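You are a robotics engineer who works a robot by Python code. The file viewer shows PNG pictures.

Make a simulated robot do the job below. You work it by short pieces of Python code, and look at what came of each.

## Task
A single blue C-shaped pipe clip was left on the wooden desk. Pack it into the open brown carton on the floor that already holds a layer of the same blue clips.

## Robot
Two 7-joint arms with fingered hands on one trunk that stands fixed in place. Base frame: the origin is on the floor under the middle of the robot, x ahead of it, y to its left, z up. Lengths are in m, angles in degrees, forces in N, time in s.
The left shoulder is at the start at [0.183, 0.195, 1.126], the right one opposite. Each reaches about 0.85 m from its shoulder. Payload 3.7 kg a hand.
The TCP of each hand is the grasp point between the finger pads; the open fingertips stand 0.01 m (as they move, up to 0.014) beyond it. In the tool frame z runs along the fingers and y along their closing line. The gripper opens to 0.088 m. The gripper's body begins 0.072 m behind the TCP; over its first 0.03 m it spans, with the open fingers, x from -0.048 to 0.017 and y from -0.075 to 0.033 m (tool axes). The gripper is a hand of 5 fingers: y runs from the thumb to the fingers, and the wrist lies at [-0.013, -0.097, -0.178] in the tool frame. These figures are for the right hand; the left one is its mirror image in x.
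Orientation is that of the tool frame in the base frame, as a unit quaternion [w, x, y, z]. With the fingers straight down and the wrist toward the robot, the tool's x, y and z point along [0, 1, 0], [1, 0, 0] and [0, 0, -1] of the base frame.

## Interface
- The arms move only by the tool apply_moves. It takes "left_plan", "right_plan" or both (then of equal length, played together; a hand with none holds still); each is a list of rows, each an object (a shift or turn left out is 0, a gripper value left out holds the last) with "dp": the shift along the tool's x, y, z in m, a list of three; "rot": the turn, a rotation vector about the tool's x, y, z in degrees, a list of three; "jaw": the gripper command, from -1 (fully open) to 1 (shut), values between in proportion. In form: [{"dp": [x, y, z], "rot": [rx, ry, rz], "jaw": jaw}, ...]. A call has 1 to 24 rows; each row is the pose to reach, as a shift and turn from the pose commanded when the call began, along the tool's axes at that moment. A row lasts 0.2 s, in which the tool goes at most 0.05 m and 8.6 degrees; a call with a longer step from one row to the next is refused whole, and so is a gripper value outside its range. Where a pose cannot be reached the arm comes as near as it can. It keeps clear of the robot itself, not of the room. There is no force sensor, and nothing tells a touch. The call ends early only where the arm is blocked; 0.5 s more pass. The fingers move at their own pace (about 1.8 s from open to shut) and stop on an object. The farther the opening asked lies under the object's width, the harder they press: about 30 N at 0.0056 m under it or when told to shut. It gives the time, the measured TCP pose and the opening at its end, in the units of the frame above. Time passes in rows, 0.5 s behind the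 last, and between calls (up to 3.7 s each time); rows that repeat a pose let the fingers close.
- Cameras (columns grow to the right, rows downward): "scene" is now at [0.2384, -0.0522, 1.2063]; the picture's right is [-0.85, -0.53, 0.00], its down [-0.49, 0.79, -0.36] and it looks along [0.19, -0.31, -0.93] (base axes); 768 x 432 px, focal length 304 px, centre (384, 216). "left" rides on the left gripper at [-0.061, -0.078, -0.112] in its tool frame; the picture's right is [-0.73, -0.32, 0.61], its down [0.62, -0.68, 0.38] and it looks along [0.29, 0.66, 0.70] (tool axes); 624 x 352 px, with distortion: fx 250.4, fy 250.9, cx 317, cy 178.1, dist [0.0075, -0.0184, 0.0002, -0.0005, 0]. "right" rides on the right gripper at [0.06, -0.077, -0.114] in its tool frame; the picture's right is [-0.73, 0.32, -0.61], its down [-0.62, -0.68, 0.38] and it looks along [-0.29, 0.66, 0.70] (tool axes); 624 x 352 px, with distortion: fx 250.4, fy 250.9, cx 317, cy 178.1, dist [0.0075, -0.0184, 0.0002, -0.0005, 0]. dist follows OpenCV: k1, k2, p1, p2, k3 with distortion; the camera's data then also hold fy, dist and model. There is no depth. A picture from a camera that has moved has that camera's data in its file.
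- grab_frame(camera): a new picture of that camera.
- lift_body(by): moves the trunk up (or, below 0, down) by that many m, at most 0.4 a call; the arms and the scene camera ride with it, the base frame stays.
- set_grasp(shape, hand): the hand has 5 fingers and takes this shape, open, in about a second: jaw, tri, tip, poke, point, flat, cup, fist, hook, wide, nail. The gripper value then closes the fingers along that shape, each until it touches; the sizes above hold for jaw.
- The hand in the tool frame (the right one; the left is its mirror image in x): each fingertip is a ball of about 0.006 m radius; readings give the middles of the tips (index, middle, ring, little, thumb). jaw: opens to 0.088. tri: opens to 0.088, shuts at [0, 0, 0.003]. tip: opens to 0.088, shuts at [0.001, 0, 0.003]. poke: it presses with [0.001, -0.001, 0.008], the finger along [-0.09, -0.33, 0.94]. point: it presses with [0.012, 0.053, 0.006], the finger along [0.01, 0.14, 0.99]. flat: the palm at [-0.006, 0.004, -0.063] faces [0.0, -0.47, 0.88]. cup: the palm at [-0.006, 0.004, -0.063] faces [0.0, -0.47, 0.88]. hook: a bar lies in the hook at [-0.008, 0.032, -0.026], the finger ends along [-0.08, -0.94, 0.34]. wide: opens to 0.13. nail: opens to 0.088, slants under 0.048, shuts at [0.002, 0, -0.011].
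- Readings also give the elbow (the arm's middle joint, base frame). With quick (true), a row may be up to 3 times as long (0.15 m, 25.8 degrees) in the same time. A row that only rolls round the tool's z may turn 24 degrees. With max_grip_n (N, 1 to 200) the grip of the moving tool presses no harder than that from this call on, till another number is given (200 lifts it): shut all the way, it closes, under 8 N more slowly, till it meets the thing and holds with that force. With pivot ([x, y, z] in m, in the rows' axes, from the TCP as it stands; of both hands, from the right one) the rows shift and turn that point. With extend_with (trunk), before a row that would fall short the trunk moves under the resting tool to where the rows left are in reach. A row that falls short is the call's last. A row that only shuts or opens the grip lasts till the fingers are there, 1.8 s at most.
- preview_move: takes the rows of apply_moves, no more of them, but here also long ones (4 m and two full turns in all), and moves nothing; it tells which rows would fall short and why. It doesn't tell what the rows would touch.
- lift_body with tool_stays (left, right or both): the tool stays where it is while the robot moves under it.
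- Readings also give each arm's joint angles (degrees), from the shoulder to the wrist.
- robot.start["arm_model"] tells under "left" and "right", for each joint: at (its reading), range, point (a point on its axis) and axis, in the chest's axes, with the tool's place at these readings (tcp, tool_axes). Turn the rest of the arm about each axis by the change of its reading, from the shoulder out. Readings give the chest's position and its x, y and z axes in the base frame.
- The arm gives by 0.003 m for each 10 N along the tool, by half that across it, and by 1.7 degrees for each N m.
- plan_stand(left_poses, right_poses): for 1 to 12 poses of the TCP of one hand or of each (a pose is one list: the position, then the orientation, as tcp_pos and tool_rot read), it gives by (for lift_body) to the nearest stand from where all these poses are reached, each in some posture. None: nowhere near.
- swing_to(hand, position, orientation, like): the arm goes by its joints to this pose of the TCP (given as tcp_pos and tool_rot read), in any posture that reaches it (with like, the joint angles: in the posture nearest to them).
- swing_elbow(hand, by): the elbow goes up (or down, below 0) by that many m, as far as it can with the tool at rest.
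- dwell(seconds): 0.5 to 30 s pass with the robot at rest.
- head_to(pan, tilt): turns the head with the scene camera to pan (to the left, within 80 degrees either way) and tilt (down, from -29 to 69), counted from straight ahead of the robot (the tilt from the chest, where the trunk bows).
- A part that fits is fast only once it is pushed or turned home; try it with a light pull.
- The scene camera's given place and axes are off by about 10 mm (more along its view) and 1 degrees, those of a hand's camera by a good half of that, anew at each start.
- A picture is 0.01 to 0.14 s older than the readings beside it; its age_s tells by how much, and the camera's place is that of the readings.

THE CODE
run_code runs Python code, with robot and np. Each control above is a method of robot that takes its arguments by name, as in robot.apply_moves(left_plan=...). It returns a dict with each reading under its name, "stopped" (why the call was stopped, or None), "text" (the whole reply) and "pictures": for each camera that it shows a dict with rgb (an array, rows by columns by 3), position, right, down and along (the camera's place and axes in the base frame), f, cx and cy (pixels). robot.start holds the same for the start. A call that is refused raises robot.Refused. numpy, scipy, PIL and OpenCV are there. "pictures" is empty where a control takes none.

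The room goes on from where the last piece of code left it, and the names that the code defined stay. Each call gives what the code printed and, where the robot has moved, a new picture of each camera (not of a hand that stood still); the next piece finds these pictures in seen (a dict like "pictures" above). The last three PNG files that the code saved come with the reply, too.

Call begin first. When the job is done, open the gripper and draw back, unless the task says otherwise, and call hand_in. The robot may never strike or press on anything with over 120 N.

Request:
begin()

```text
The code runs in /workdir/runs/start0.
time: 0.0
left_tcp_pos: [0.5972, -0.0109, 1.0215]
left_tool_rot: [0.001, 0.707, 0.708, 0.001]
left_grip_width: 0.0878
left_shape: jaw
left_fingertips: [[-0.0053, 0.0493, 0.0021], [0.0084, 0.0493, 0.0036], [0.0225, 0.0502, -0.0005], [0.036, 0.0484, -0.0162], [0.0001, -0.0499, 0.0009]]
left_joint angles: [102.0, 18.7, -61.2, 118.6, 47.1, -115.2, 77.0]
left_elbow: [0.5023, 0.2774, 1.0567]
right_tcp_pos: [0.3872, -0.4706, 0.9657]
right_tool_rot: [0.0, 0.707, 0.707, 0.0]
right_grip_width: 0.0877
right_shape: jaw
right_fingertips: [[0.0049, 0.0492, 0.002], [-0.0093, 0.0509, 0.0031], [-0.0226, 0.0501, 0.0007], [-0.036, 0.0487, -0.0155], [-0.0001, -0.0498, 0.0009]]
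right_joint angles: [46.0, 146.7, -67.0, 133.6, 24.4, 10.3, 85.1]
right_elbow: [0.1069, -0.4008, 1.3767]
trunk travel left (down, up): [-0.15, 0.265]
chest position: [0.1652, 0.0003, 1.1356]
chest axes: [[0.8935, 0.0, -0.4492], [0.0, 1.0, 0.0], [0.4492, 0.0, 0.8935]]
head pan, tilt: [-58.3, 68.8]
at 0 s; pictures: scene, right, left
```

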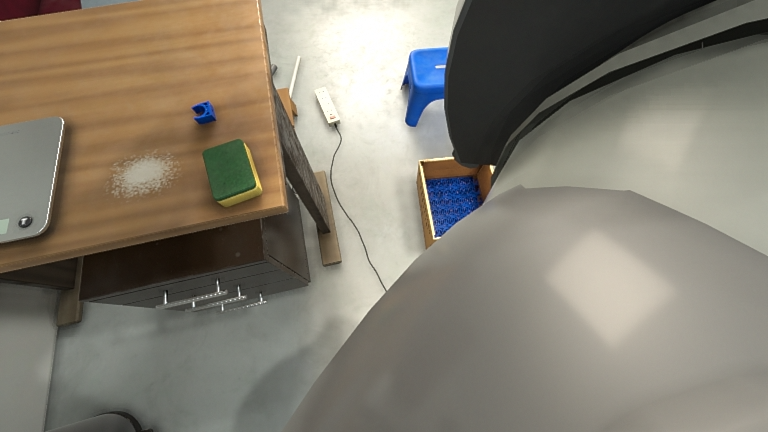

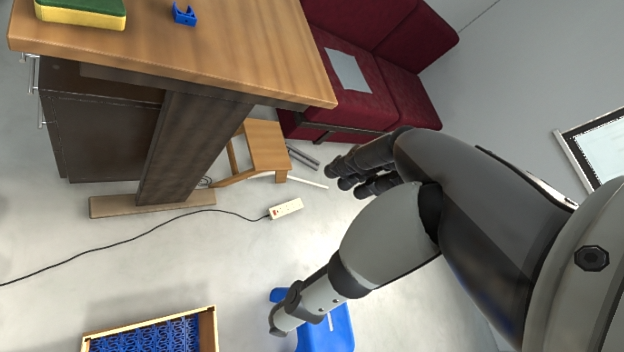

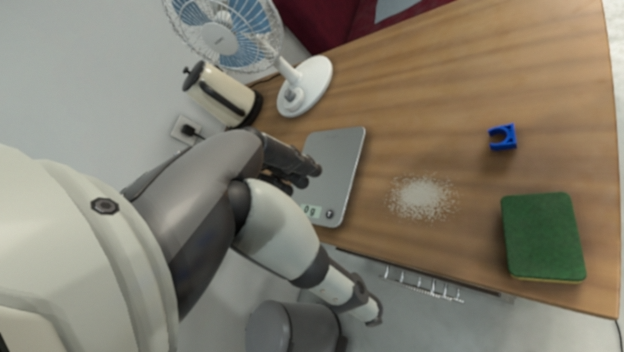

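```python
import numpy as np, cv2
from PIL import Image
s=robot.start
print(s.keys())
for k,v in s['pictures'].items():
    print(k,{a:(b if a!='rgb' else b.shape) for a,b in v.items()})
print(s['arm_model'])
print(s['text'])
def up(pic,box,sc,name):
    im=Image.fromarray(pic['rgb']).crop(box)
    im=im.resize((int(im.width*sc),int(im.height*sc)),Image.LANCZOS); im.save(name)
P=s['pictures']
up(P['scene'],(164,72,244,152),10,'a.png')
up(P['right'],(144,0,224,60),10,'b.png')
up(P['left'],(464,98,544,178),10,'c.png')
```

```text
dict_keys(['stopped', 'text', 'time', 'left_tcp_pos', 'left_tool_rot', 'left_grip_width', 'left_shape', 'left_fingertips', 'left_joint angles', 'left_elbow', 'right_tcp_pos', 'right_tool_rot', 'right_grip_width', 'right_shape', 'right_fingertips', 'right_joint angles', 'right_elbow', 'trunk travel left (down, up)', 'chest position', 'chest axes', 'head pan, tilt', 'pictures', 'arm_model'])
scene {'position': array([ 0.2384, -0.0522,  1.2063]), 'right': array([-0.8504, -0.5261,  0.    ]), 'down': array([-0.4904,  0.7926, -0.3624]), 'along': array([ 0.1906, -0.3082, -0.932 ]), 'f': 304.3, 'cx': 384.0, 'cy': 216.0, 'age_s': 0.11, 'rgb': (432, 768, 3)}
right {'position': array([ 0.3091, -0.4106,  1.0796]), 'right': array([ 0.3237, -0.7247,  0.6083]), 'down': array([-0.6798, -0.6254, -0.3832]), 'along': array([ 0.6581, -0.2895, -0.695 ]), 'f': 250.4, 'cx': 317.0, 'cy': 178.1, 'fy': 250.9, 'dist': array([ 0.0075, -0.0184,  0.0002, -0.0005,  0.    ]), 'model': 'radial', 'age_s': 0.109, 'rgb': (352, 624, 3)}
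left {'position': array([ 0.52  , -0.0717,  1.1355]), 'right': array([-0.3215, -0.7272, -0.6065]), 'down': array([-0.6826,  0.6218, -0.3837]), 'along': array([ 0.6562,  0.2907, -0.6963]), 'f': 250.4, 'cx': 317.0, 'cy': 178.1, 'fy': 250.9, 'dist': array([ 0.0075, -0.0184,  0.0002, -0.0005,  0.    ]), 'model': 'radial', 'age_s': 0.116, 'rgb': (352, 624, 3)}
{'left': {'at': [101.95, 18.67, -61.18, 118.58, 47.14, -115.17, 76.99], 'range': [[-66.0, 170.0], [-23.0, 147.0], [-147.0, 147.0], [2.0, 144.0], [-164.0, 164.0], [-115.0, 115.0], [-172.0, 172.0]], 'point': [[0.02, 0.125, 0.0], [0.02, 0.195, 0.0], [0.1125, 0.227, 0.0196], [0.3337, 0.2767, 0.0812], [0.3321, 0.1865, 0.1304], [0.2715, 0.0022, 0.208], [0.3208, 0.0022, 0.1836]], 'axis': [[0.0, -1.0, 0.0], [-0.2071, 0.0, 0.9783], [-0.9268, -0.3202, -0.1962], [0.3324, -0.4566, -0.8252], [0.2901, 0.8821, -0.3712], [-0.4317, -0.2256, -0.8733], [-0.8964, -0.0008, 0.4433]], 'slides': [False, False, False, False, False, False, False], 'tcp': [0.4379, -0.0103, 0.0926], 'tool_axes': [[-0.0009, 1.0, -0.0001], [0.8935, 0.0009, 0.4491], [0.4491, 0.0003, -0.8935]]}, 'right': {'at': [46.04, 146.68, -66.95, 133.59, 24.37, 10.31, 85.14], 'range': [[-66.0, 170.0], [-23.0, 147.0], [-147.0, 147.0], [2.0, 144.0], [-164.0, 164.0], [-115.0, 115.0], [-172.0, 172.0]], 'point': [[0.02, -0.125, 0.0], [0.02, -0.195, 0.0], [-0.04, -0.2499, 0.0579], [-0.1611, -0.4009, 0.191], [-0.075, -0.4463, 0.1579], [0.1078, -0.4835, 0.0639], [0.1571, -0.4835, 0.0395]], 'axis': [[0.0, -1.0, 0.0], [-0.6942, 0.0, -0.7198], [-0.6015, -0.5494, 0.58], [0.4839, 0.3272, 0.8117], [0.8751, -0.1782, -0.4499], [0.4419, -0.0849, 0.893], [0.8963, 0.0001, -0.4435]], 'slides': [False, False, False, False, False, False, False], 'tcp': [0.2742, -0.4708, -0.0515], 'tool_axes': [[-0.0001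, 1.0, 0.0001], [0.8936, 0.0, 0.4489], [0.4489, 0.0002, -0.8936]]}}
time: 0.0
left_tcp_pos: [0.5972, -0.0109, 1.0215]
left_tool_rot: [0.001, 0.707, 0.708, 0.001]
left_grip_width: 0.0878
left_shape: jaw
left_fingertips: [[-0.0053, 0.0493, 0.0021], [0.0084, 0.0493, 0.0036], [0.0225, 0.0502, -0.0005], [0.036, 0.0484, -0.0162], [0.0001, -0.0499, 0.0009]]
left_joint angles: [102.0, 18.7, -61.2, 118.6, 47.1, -115.2, 77.0]
left_elbow: [0.5023, 0.2774, 1.0567]
right_tcp_pos: [0.3872, -0.4706, 0.9657]
right_tool_rot: [0.0, 0.707, 0.707, 0.0]
right_grip_width: 0.0877
right_shape: jaw
right_fingertips: [[0.0049, 0.0492, 0.002], [-0.0093, 0.0509, 0.0031], [-0.0226, 0.0501, 0.0007], [-0.036, 0.0487, -0.0155], [-0.0001, -0.0498, 0.0009]]
right_joint angles: [46.0, 146.7, -67.0, 133.6, 24.4, 10.3, 85.1]
right_elbow: [0.1069, -0.4008, 1.3767]
trunk travel left (down, up): [-0.15, 0.265]
chest position: [0.1652, 0.0003, 1.1356]
chest axes: [[0.8935, 0.0, -0.4492], [0.0, 1.0, 0.0], [0.4492, 0.0, 0.8935]]
head pan, tilt: [-58.3, 68.8]
at 0 s; pictures: a.png, b.png, c.png
```

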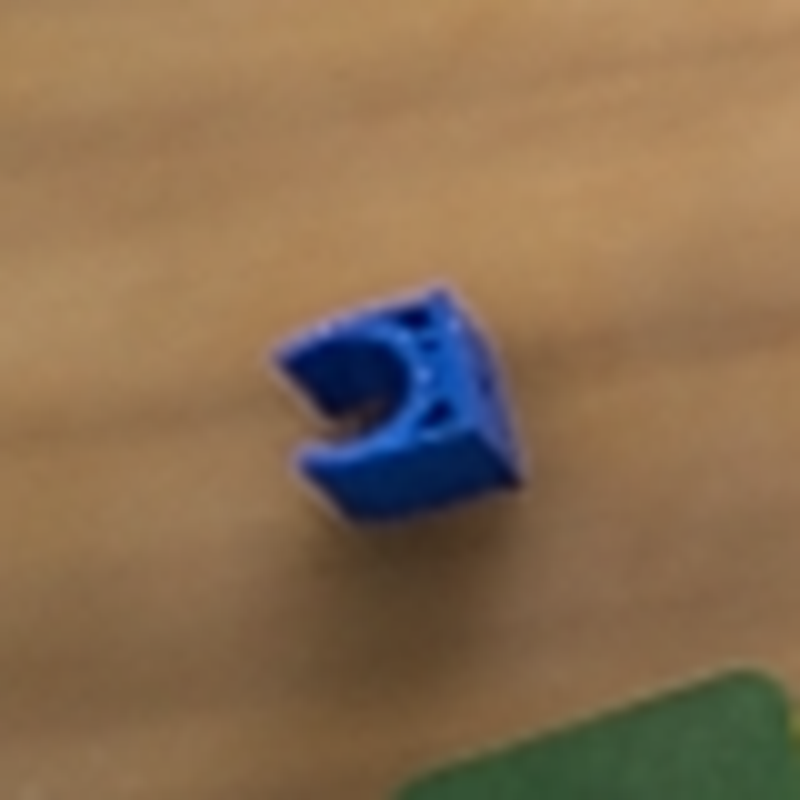

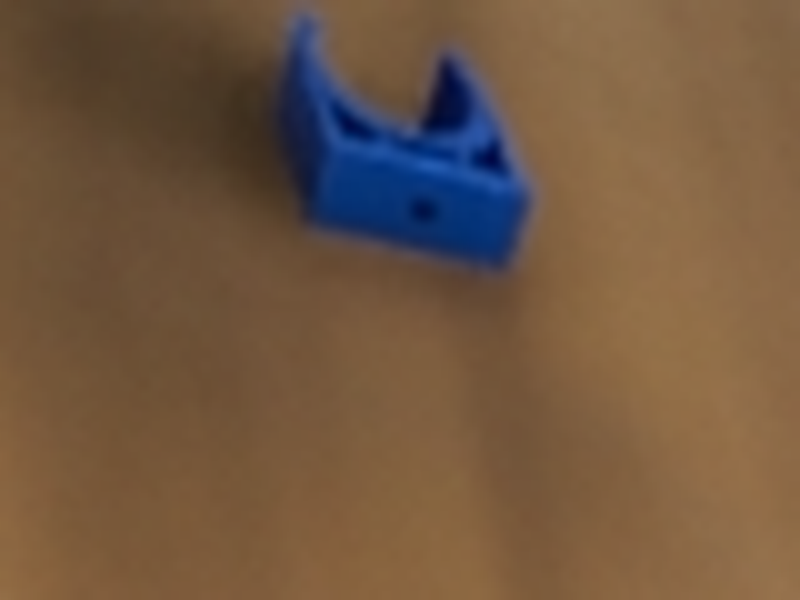

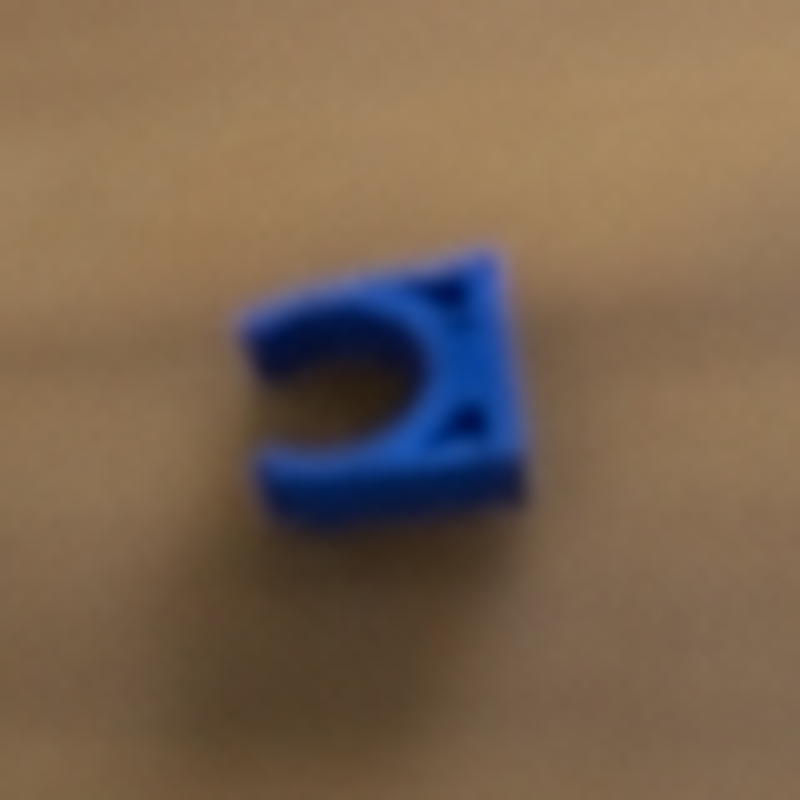

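```python
from scipy.spatial.transform import Rotation as Rot
def ray(pic,u,v):
    if 'dist' in pic:
        K=np.array([[pic['f'],0,pic['cx']],[0,pic['fy'],pic['cy']],[0,0,1]])
        x,y=cv2.undistortPoints(np.array([[[u,v]]],float),K,np.array(pic['dist']))[0,0]
    else:
        x,y=(u-pic['cx'])/pic['f'],(v-pic['cy'])/pic['f']
    d=pic['along']+x*pic['right']+y*pic['down']
    return np.array(pic['position']),d/np.linalg.norm(d)
def onz(pic,u,v,z):
    o,d=ray(pic,u,v); return o+d*(z-o[2])/d[2]
def tri(*obs):
    A=np.zeros((3,3));b=np.zeros(3);R=[]
    for pic,u,v in obs:
        o,d=ray(pic,u,v);M=np.eye(3)-np.outer(d,d);A+=M;b+=M@o;R.append((o,M))
    p=np.linalg.solve(A,b)
    return p.round(4),[round(float(np.linalg.norm(M@(p-o))),4) for o,M in R]
def proj(pic,p):
    q=np.array(p)-pic['position'];z=q@pic['along'];x=q@pic['right']/z;y=q@pic['down']/z
    if 'dist' in pic:
        k=pic['dist'];r2=x*x+y*y;f=1+k[0]*r2+k[1]*r2*r2
        return np.array([pic['cx']+pic['f']*x*f,pic['cy']+pic['fy']*y*f])
    return np.array([pic['cx']+pic['f']*x,pic['cy']+pic['f']*y])
S,R_,L=P['scene'],P['right'],P['left']
def o(pic,x0,y0,x,y,sc=10): return (pic,x0+x/sc-.5,y0+y/sc-.5)
print('far back top',tri(o(S,164,72,445,288),o(R_,144,0,530,188),o(L,464,98,495,250)))
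print('near back top',tri(o(S,164,72,475,425),o(R_,144,0,330,140),o(L,464,98,525,455)))
print('near back bot',tri(o(S,164,72,522,485),o(R_,144,0,310,222),o(L,464,98,527,502)))
print('far tip',tri(o(S,164,72,275,358),o(R_,144,0,450,48),o(L,464,98,240,328)))
print('near tip',tri(o(S,164,72,298,460),o(R_,144,0,303,14),o(L,464,98,255,460)))
print('desk corner',tri((S,287,208),(R_,8,36),(L,619,318)))
print('carton corner',tri((S,418,160),(R_,215,306)))
print('carton corner2',tri((S,432,240),(R_,83,337)))
up(S,(384,120,544,270),6,'a.png')
up(R_,(60,270,260,352),5,'b.png')
```

```text
far back top (array([ 0.7087, -0.2162,  0.7683]), [0.0066, 0.0047, 0.0027])
near back top (array([ 0.6831, -0.1972,  0.7679]), [0.0064, 0.0047, 0.0026])
near back bot (array([ 0.6841, -0.1976,  0.7514]), [0.006, 0.0049, 0.0019])
far tip (array([ 0.7231, -0.1893,  0.7676]), [0.007, 0.005, 0.0028])
near tip (array([ 0.7049, -0.176 ,  0.7668]), [0.0066, 0.0056, 0.0016])
desk corner (array([ 0.4805, -0.1337,  0.7415]), [0.0026, 0.0019, 0.0027])
carton corner (array([ 0.4533, -0.6551,  0.1898]), [0.0034, 0.0034])
carton corner2 (array([ 0.2561, -0.4117,  0.1568]), [0.0018, 0.0018])
at 0 s; pictures: a.png, b.png
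```

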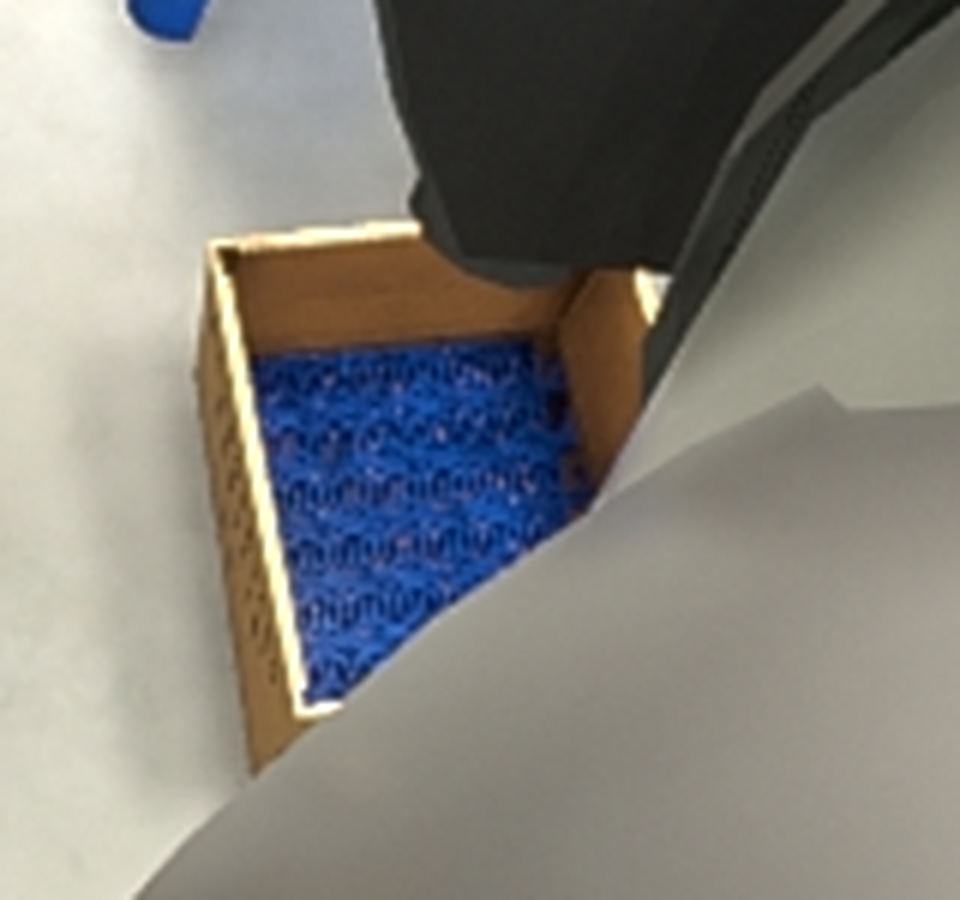

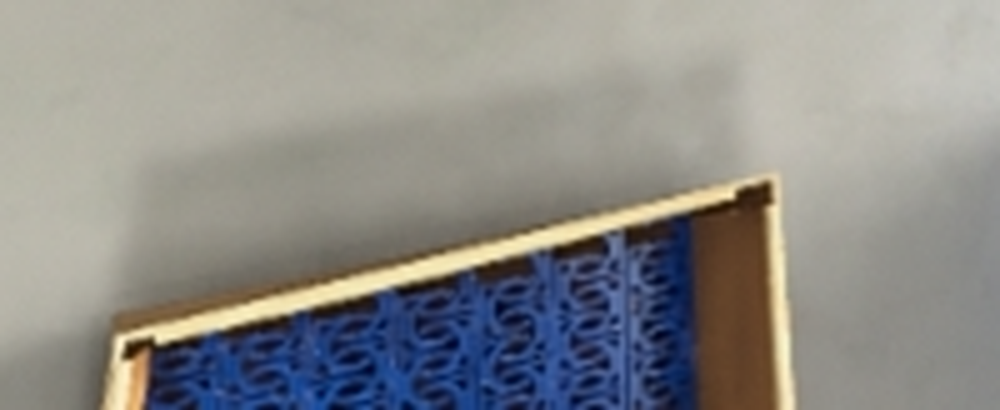

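```python
for u,v in [(418,160),(491,165),(433,239)]:
    print(onz(S,u,v,0.17))
for u,v in [(215,306),(83,337)]:
    print(onz(R_,u,v,0.17))
def quat(Rm):
    q=Rot.from_matrix(Rm).as_quat(); return [float(q[3]),float(q[0]),float(q[1]),float(q[2])]
def mat(q): return Rot.from_quat([q[1],q[2],q[3],q[0]]).as_matrix()
R0=np.array([[0,1,0],[1,0,0],[0,0,-1.]]).T
def Rz(a): return Rot.from_euler('z',a,degrees=True).as_matrix()
def Ry(a): return Rot.from_euler('y',a,degrees=True).as_matrix()
def Rx(a): return Rot.from_euler('x',a,degrees=True).as_matrix()
for yaw in [0,-45,-90]:
  for z in [0.4,0.3,0.2,0.15,0.1,0.06]:
    try:
        r=robot.plan_stand(right_poses=[[0.26,-0.55,z]+quat(Rz(yaw)@R0)])
        print(yaw,z,r['text'])
    except Exception as e: print(e)
```

```text
[ 0.46095279 -0.6663856   0.17      ]
[ 0.2071974  -0.79681323  0.17      ]
[ 0.25632859 -0.41190333  0.17      ]
[ 0.45304877 -0.66098564  0.17      ]
[ 0.25506694 -0.41211812  0.17      ]
0 0.4 by: -0.1
0 0.3 by: None
0 0.2 by: None
0 0.15 by: None
0 0.1 by: None
0 0.06 by: None
-45 0.4 by: -0.1
-45 0.3 by: None
-45 0.2 by: None
-45 0.15 by: None
-45 0.1 by: None
-45 0.06 by: None
-90 0.4 by: -0.1
-90 0.3 by: -0.1
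-90 0.2 by: None
-90 0.15 by: None
-90 0.1 by: None
-90 0.06 by: None
at 0 s; pictures: scene
```

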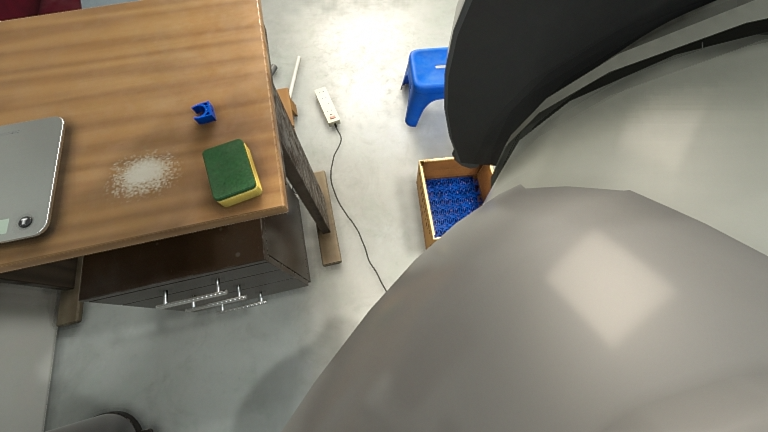

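```python
print('fan base',onz(L,305,85,0.76),'kettle',onz(L,245,110,0.76),'scale',onz(L,335,175,0.76))
print('sponge',[tri(a,b) for a,b in [((S,203,151),(L,501,198)),((S,242,139),(L,568,192)),((S,256,186),(L,586,279)),((S,214,200),(L,510,277))]])
print('desk far corner',onz(R_,337,104,0.75))
state=dict(robot.start)
def upd(r):
    for k,v in r.items():
        if k!='pictures': state[k]=v
    return r
def pose(h): return np.array(state[h+'_tcp_pos'],float),mat(state[h+'_tool_rot'])
def rows_to(h,p,Rm=None,jaw=None,step=0.035,astep=6.5,hold=0):
    p0,Rc=pose(h)
    if Rm is None: Rm=Rc
    dp=Rc.T@(np.array(p)-p0); rv=Rot.from_matrix(Rc.T@Rm).as_rotvec(degrees=True)
    n=max(1,int(np.ceil(max(np.linalg.norm(dp)/step,np.linalg.norm(rv)/astep))))
    rows=[]
    for i in list(range(1,n+1))+[n]*hold:
        r={'dp':(dp*i/n).tolist(),'rot':(rv*i/n).tolist()}
        if jaw is not None: r['jaw']=jaw
        rows.append(r)
    return rows
def brief(r,h):
    print('t',r.get('time'),'stopped',r['stopped'],h,r[h+'_tcp_pos'],r[h+'_tool_rot'],'w',r[h+'_grip_width'],'q',r[h+'_joint angles'],'elbow',r[h+'_elbow'])
def go(h,p,Rm=None,jaw=None,step=0.035,astep=6.5,hold=0,**kw):
    rows=rows_to(h,p,Rm,jaw,step,astep,hold)
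    assert len(rows)<=24,len(rows)
    r=upd(robot.apply_moves(**{h+'_plan':rows},**kw)); brief(r,h); return r
def pre(h,p,Rm=None):
    rows=rows_to(h,p,Rm)
    r=robot.preview_move(**{h+'_plan':rows[:24]}); print(r['text']); return r
pre('left',[0.52,0.13,1.06])
pre('right',[0.70,-0.20,0.90],Rz(-37)@R0)
```

```text
fan base [ 1.18141825 -0.00384464  0.76      ] kettle [1.35863711 0.22553594 0.76      ] scale [0.84767227 0.04615463 0.76      ]
sponge [(array([ 0.627 , -0.1305,  0.7916]), [0.0015, 0.0015]), (array([ 0.5973, -0.1832,  0.7819]), [0.0019, 0.0019]), (array([ 0.5247, -0.1316,  0.7763]), [0.0002, 0.0002]), (array([ 0.5561, -0.0784,  0.7868]), [0.0004, 0.0004])]
desk far corner [ 0.85590373 -0.51119039  0.75      ]
every row is in reach
left fingertips at the last pose, as now bent (base frame): [[0.57, 0.126, 1.058], [0.571, 0.14, 1.057], [0.571, 0.154, 1.06], [0.569, 0.167, 1.076], [0.471, 0.131, 1.059]]
every row is in reach
right fingertips at the last pose, as now bent (base frame): [[0.742, -0.226, 0.898], [0.734, -0.238, 0.897], [0.725, -0.249, 0.9], [0.716, -0.258, 0.916], [0.659, -0.17, 0.899]]
at 0 s; pictures: scene
```

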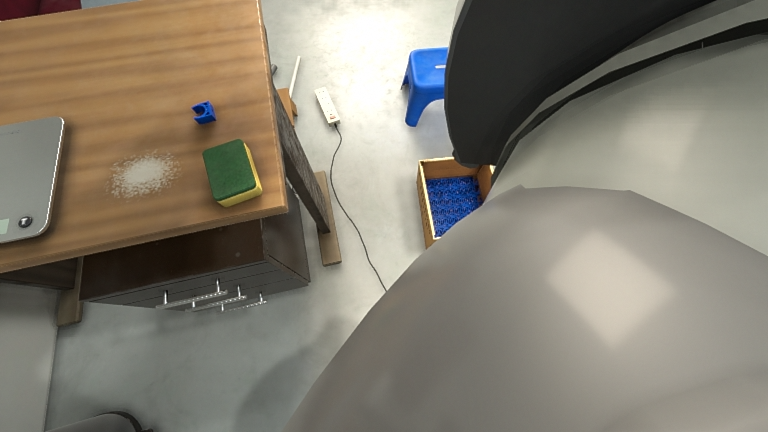

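```python
r=go('left',[0.58,0.13,1.05])
Rg=Rz(-37)@R0
r=go('right',[0.66,-0.25,0.93],Rg)
r=upd(robot.set_grasp(shape='tri',hand='right')); print(r['text'])
```

```text
t 1.5 stopped None left [0.5805, 0.1285, 1.0486] [0.001, 0.707, 0.708, 0.001] w 0.0878 q [115.1, 49.2, -67.7, 130.7, 66.2, -99.2, 74.7] elbow [0.42, 0.428, 1.1319]
t 5.0 stopped None right [0.6598, -0.2492, 0.9299] [-0.002, 0.896, 0.445, 0.001] w 0.0878 q [-24.2, 138.3, 37.0, 116.3, 66.4, -66.0, 113.5] elbow [0.4046, -0.4021, 1.2693]
time: 6.0
left_tcp_pos: [0.5804, 0.1288, 1.0487]
left_tool_rot: [0.001, 0.707, 0.708, 0.001]
left_grip_width: 0.0878
left_shape: jaw
left_fingertips: [[-0.0053, 0.0493, 0.0021], [0.0084, 0.0493, 0.0036], [0.0225, 0.0502, -0.0005], [0.036, 0.0484, -0.0162], [0.0001, -0.0499, 0.0009]]
left_joint angles: [116.1, 49.1, -67.0, 131.1, 66.9, -100.0, 74.9]
left_elbow: [0.4235, 0.4281, 1.1318]
right_tcp_pos: [0.6599, -0.249, 0.9299]
right_tool_rot: [-0.002, 0.896, 0.445, 0.001]
right_grip_width: 0.0862
right_shape: tri
right_fingertips: [[0.0067, 0.0486, 0.0024], [-0.0065, 0.0494, 0.0027], [-0.0205, -0.0047, -0.0431], [-0.0309, -0.0076, -0.0457], [-0.0001, -0.0498, 0.0009]]
right_joint angles: [-24.2, 138.3, 37.0, 116.3, 66.4, -66.0, 113.5]
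right_elbow: [0.4046, -0.4021, 1.2693]
trunk travel left (down, up): [-0.15, 0.265]
chest position: [0.1679, 0.0008, 1.1321]
chest axes: [[0.889, 0.0, -0.4579], [0.0, 1.0, 0.0], [0.4579, 0.0, 0.889]]
head pan, tilt: [-58.3, 68.8]
at 6 s; pictures: scene, right, left
```

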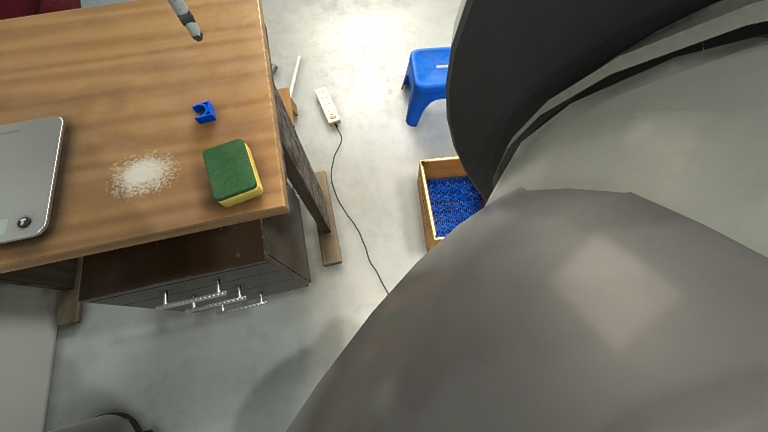

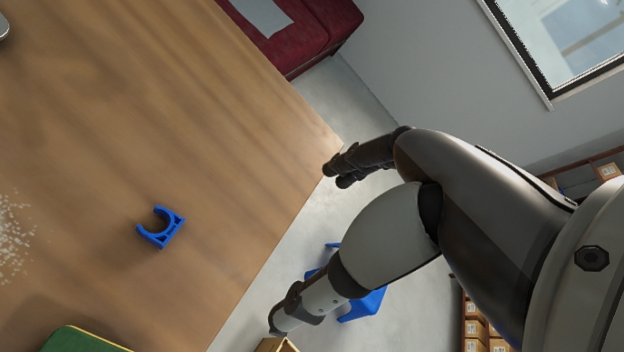

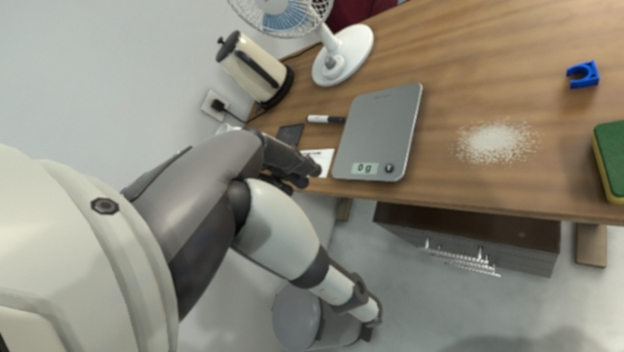

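```python
V1=seen['right']
r=go('right',[0.703,-0.197,0.84],Rg,jaw=-0.35,hold=3)
print(r['right_fingertips'])
V2=robot.grab_frame(camera='right')['pictures']['right']
def cropc(pic,p,half,sc,name):
    c=proj(pic,p).round().astype(int); box=(c[0]-half,c[1]-half,c[0]+half,c[1]+half); up(pic,box,sc,name); print(name,box); return box
b1=cropc(V1,[0.705,-0.195,0.76],40,10,'a.png')
b2=cropc(V2,[0.705,-0.195,0.76],50,10,'b.png')
```

```text
t 8.4 stopped None right [0.7044, -0.1981, 0.8397] [0.002, 0.894, 0.448, -0.003] w 0.0607 q [-50.2, 144.8, 52.9, 101.6, 56.2, -70.7, 115.4] elbow [0.4677, -0.3633, 1.1723]
[[0.0076, 0.0348, 0.0034], [-0.0069, 0.0348, 0.0029], [-0.0209, -0.0059, -0.0459], [-0.0294, -0.007, -0.0527], [-0.0005, -0.0368, 0.0026]]
a.png (np.int64(121), np.int64(186), np.int64(201), np.int64(266))
b.png (np.int64(204), np.int64(199), np.int64(304), np.int64(299))
at 8 s; pictures: scene, right, a.png, b.png
```

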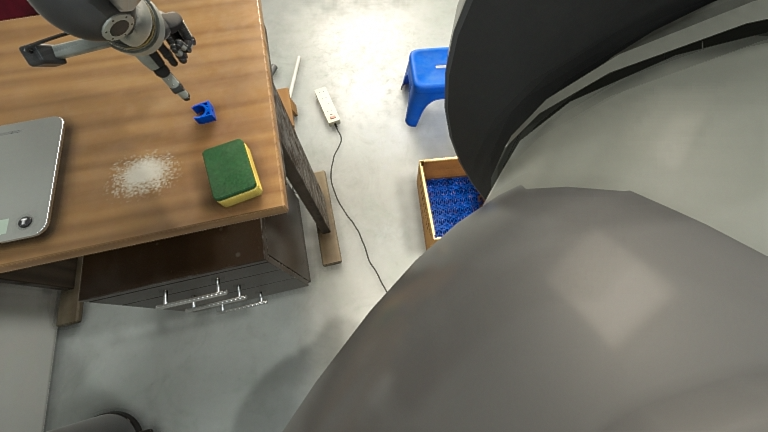

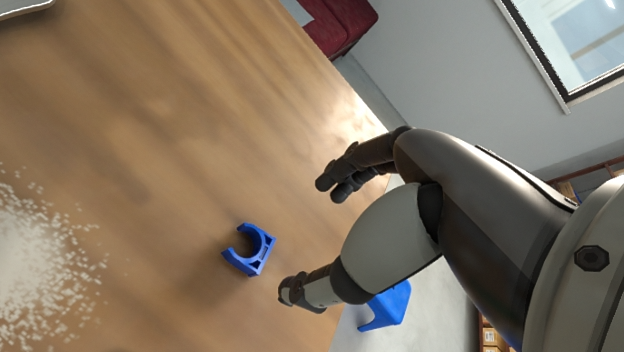

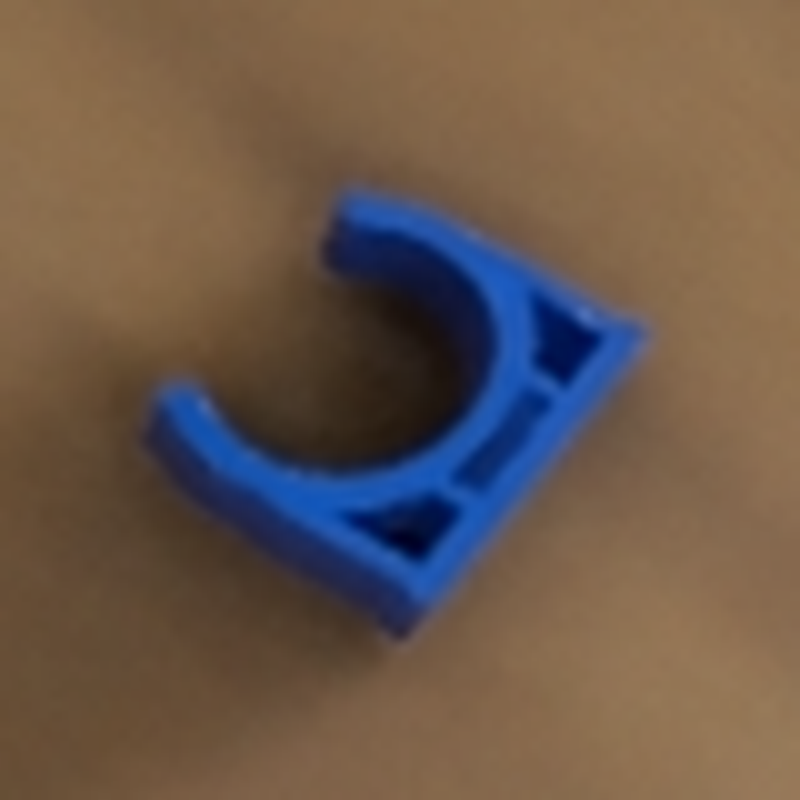

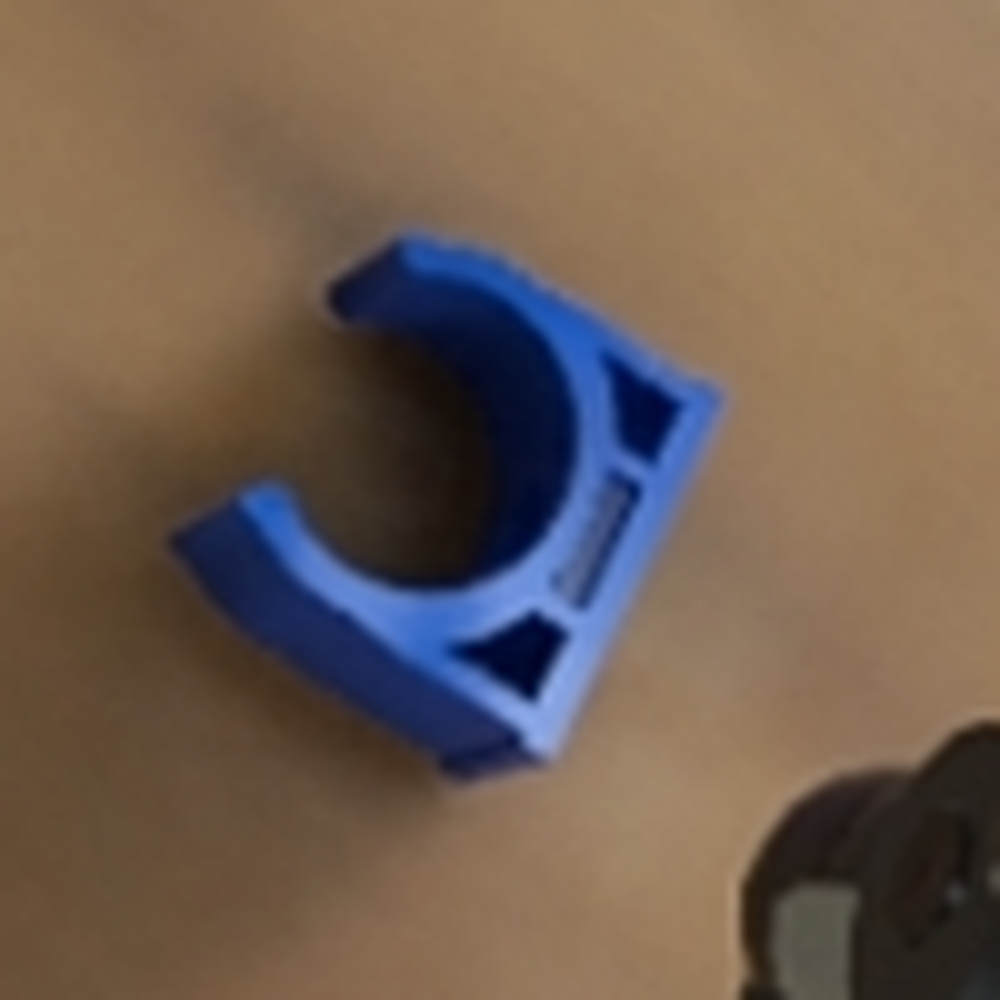

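```python
pts={'fb':((650,330),(725,392),(530,188)),'nb':((420,605),(548,760),(330,140)),'nbb':((400,642),(455,782),(310,222)),'ft':((348,192),(405,238),(450,48)),'nt':((160,395),(245,495),(303,14))}
for k,(a,b,c) in pts.items():
    print(k,tri(o(V1,121,186,*a),o(V2,204,199,*b)),tri(o(V1,121,186,*a),o(V2,204,199,*b),o(R_,144,0,*c)))
def tipsview(pic,name,box=(230,120,400,330),sc=5):
    p,Rm=pose('right')
    im=Image.fromarray(pic['rgb']).crop(box); im=np.array(im.resize((im.width*sc,im.height*sc),Image.LANCZOS))
    for i in (0,1,4):
        w=p+Rm@np.array(state['right_fingertips'][i]); c=proj(pic,w); d=np.linalg.norm(w-pic['position'])
        cv2.circle(im,(int((c[0]+.5-box[0])*sc),int((c[1]+.5-box[1])*sc)),int(0.006/d*250*sc),(255,0,0),1)
    Image.fromarray(im).save(name)
tipsview(V2,'a.png')
```

```text
fb (array([ 0.7132, -0.2177,  0.7568]), [0.0005, 0.0005]) (array([ 0.7116, -0.2151,  0.7613]), [0.0015, 0.0013, 0.0019])
nb (array([ 0.6855, -0.197 ,  0.7588]), [0.0003, 0.0003]) (array([ 0.6849, -0.1959,  0.761 ]), [0.0007, 0.0008, 0.0011])
nbb (array([ 0.6856, -0.1983,  0.7387]), [0.0005, 0.0005]) (array([ 0.6848, -0.1962,  0.7446]), [0.0013, 0.0011, 0.001])
ft (array([ 0.728 , -0.1898,  0.756 ]), [0.0002, 0.0002]) (array([ 0.7262, -0.188 ,  0.7601]), [0.0013, 0.0009, 0.0017])
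nt (array([ 0.7079, -0.1754,  0.7558]), [0.0006, 0.0006]) (array([ 0.7068, -0.1741,  0.759 ]), [0.0009, 0.0012, 0.0014])
at 8 s; pictures: a.png
```

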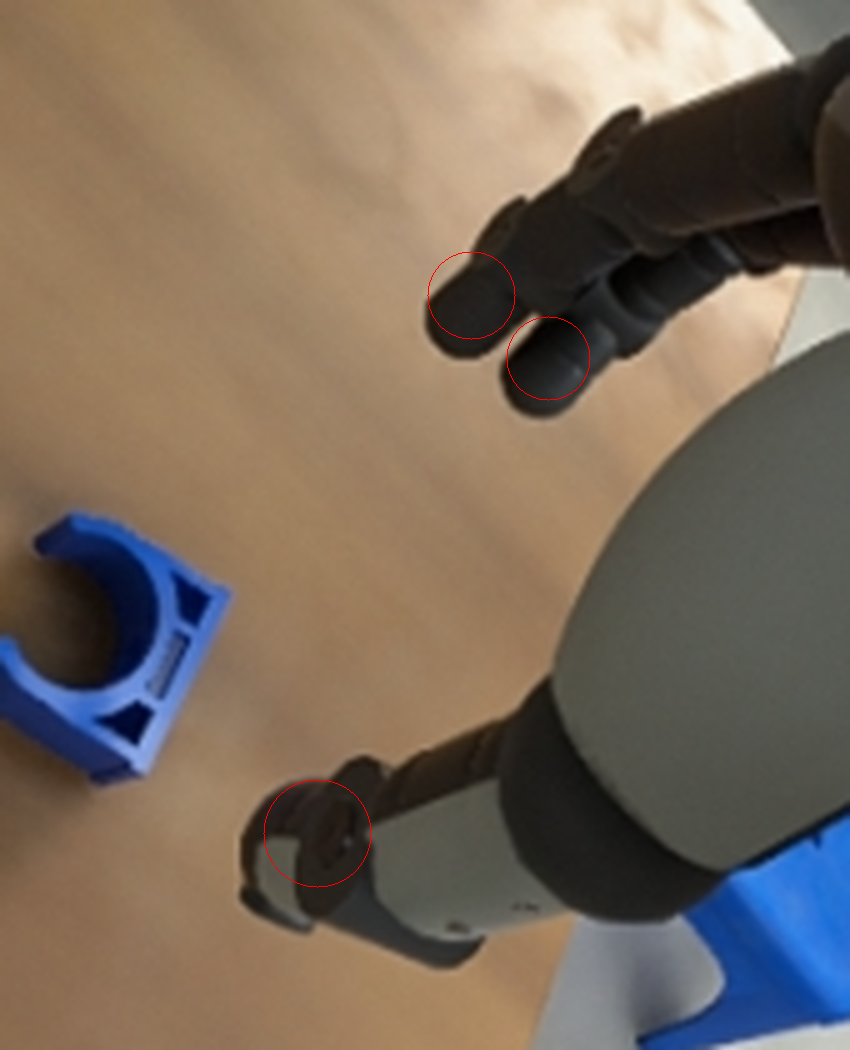

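```python
r=go('right',[0.7055,-0.1965,0.785],Rg,step=0.02,hold=1)
V3=robot.grab_frame(camera='right')['pictures']['right']
print(r['right_fingertips'])
b3=cropc(V3,[0.705,-0.195,0.76],50,10,'b.png')
tipsview(V3,'a.png')
```

```text
t 9.6 stopped None right [0.7027, -0.1969, 0.7853] [0.002, 0.894, 0.448, 0.002] w 0.0607 q [-56.5, 147.1, 51.0, 97.8, 50.9, -67.3, 119.8] elbow [0.4726, -0.3558, 1.1402]
[[0.0076, 0.0348, 0.0034], [-0.0069, 0.0348, 0.0029], [-0.0209, -0.0059, -0.0459], [-0.0294, -0.007, -0.0527], [-0.0005, -0.0368, 0.0026]]
b.png (np.int64(240), np.int64(184), np.int64(340), np.int64(284))
at 10 s; pictures: scene, right, b.png, a.png
```

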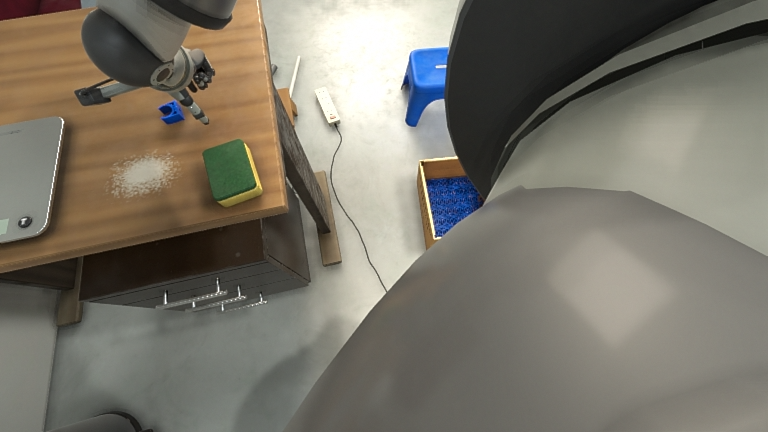

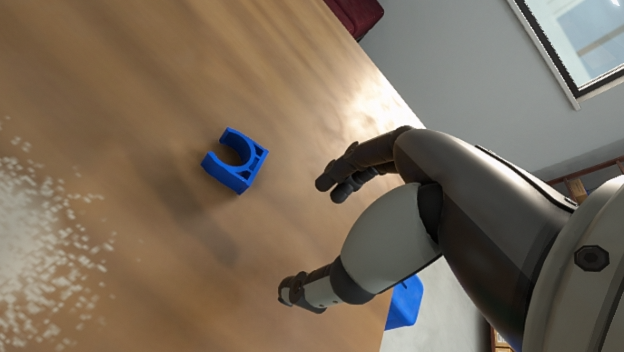

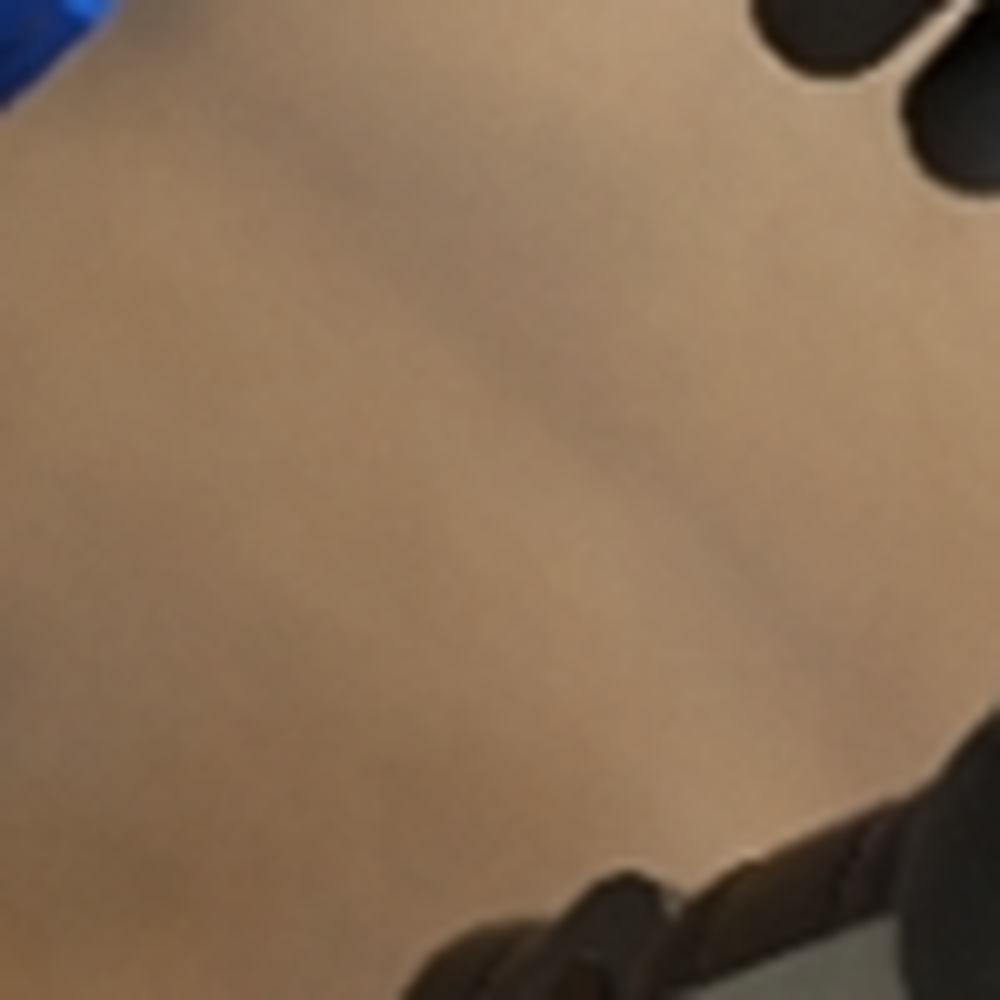

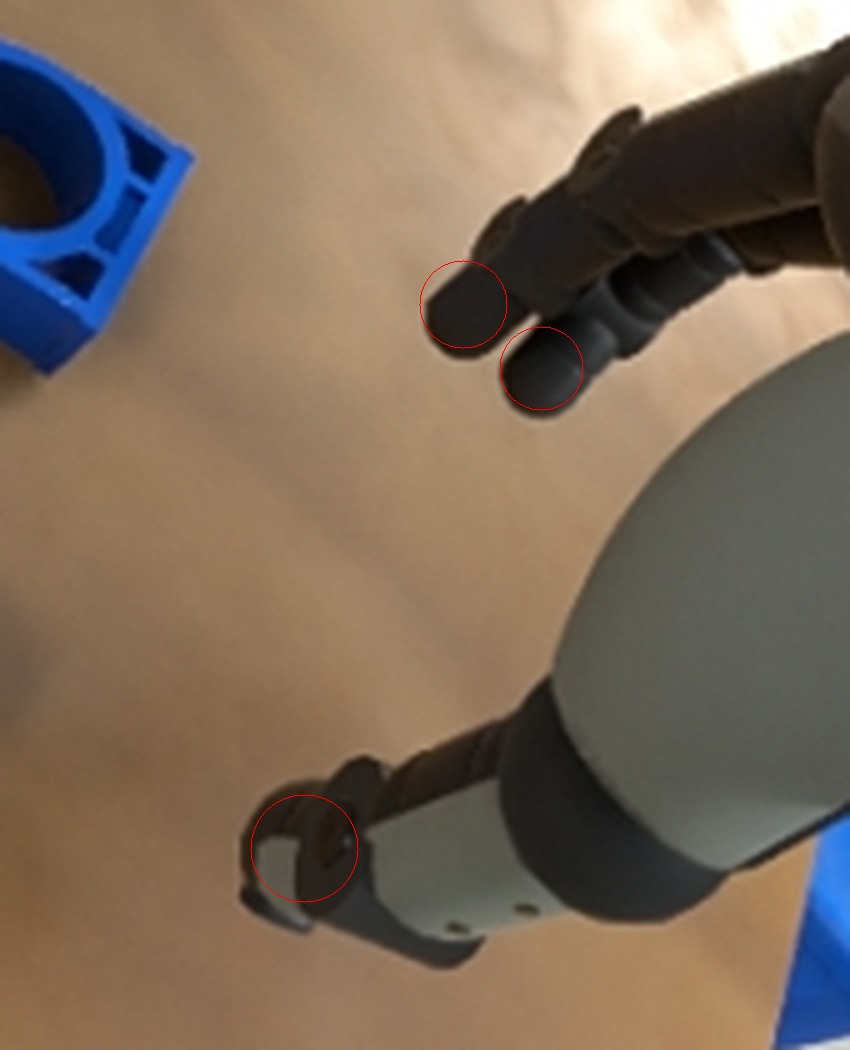

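```python
r=upd(robot.dwell(seconds=2)); brief(r,'right')
V4=robot.grab_frame(camera='right')['pictures']['right']
S4=robot.grab_frame(camera='scene')['pictures']['scene']
def blue(pic,box):
    a=pic['rgb'][box[1]:box[3],box[0]:box[2]].astype(int)
    m=(a[...,2]-a[...,0]>40); ys,xs=np.nonzero(m); return xs.mean()+box[0],ys.mean()+box[1],m.sum()
print(blue(V3,(150,80,310,260)),blue(V4,(150,80,310,260)))
print(blue(S,(100,80,260,140)),blue(S4,(100,80,260,140)))
up(V4,(185,110,285,210),10,'b.png')
up(S4,(130,60,230,160),10,'a.png')
```

```text
t 11.6 stopped None right [0.7028, -0.197, 0.7851] [0.002, 0.894, 0.448, 0.002] w 0.0607 q [-56.4, 147.1, 51.0, 97.9, 50.9, -67.3, 119.8] elbow [0.4726, -0.3558, 1.1402]
(np.float64(236.66522366522366), np.float64(161.36507936507937), np.int64(2079)) (np.float64(232.11795606494746), np.float64(155.31852913085004), np.int64(2094))
(np.float64(204.22670807453414), np.float64(112.11180124223603), np.int64(322)) (np.float64(168.93905817174516), np.float64(111.94459833795014), np.int64(361))
at 12 s; pictures: scene, b.png, a.png
```

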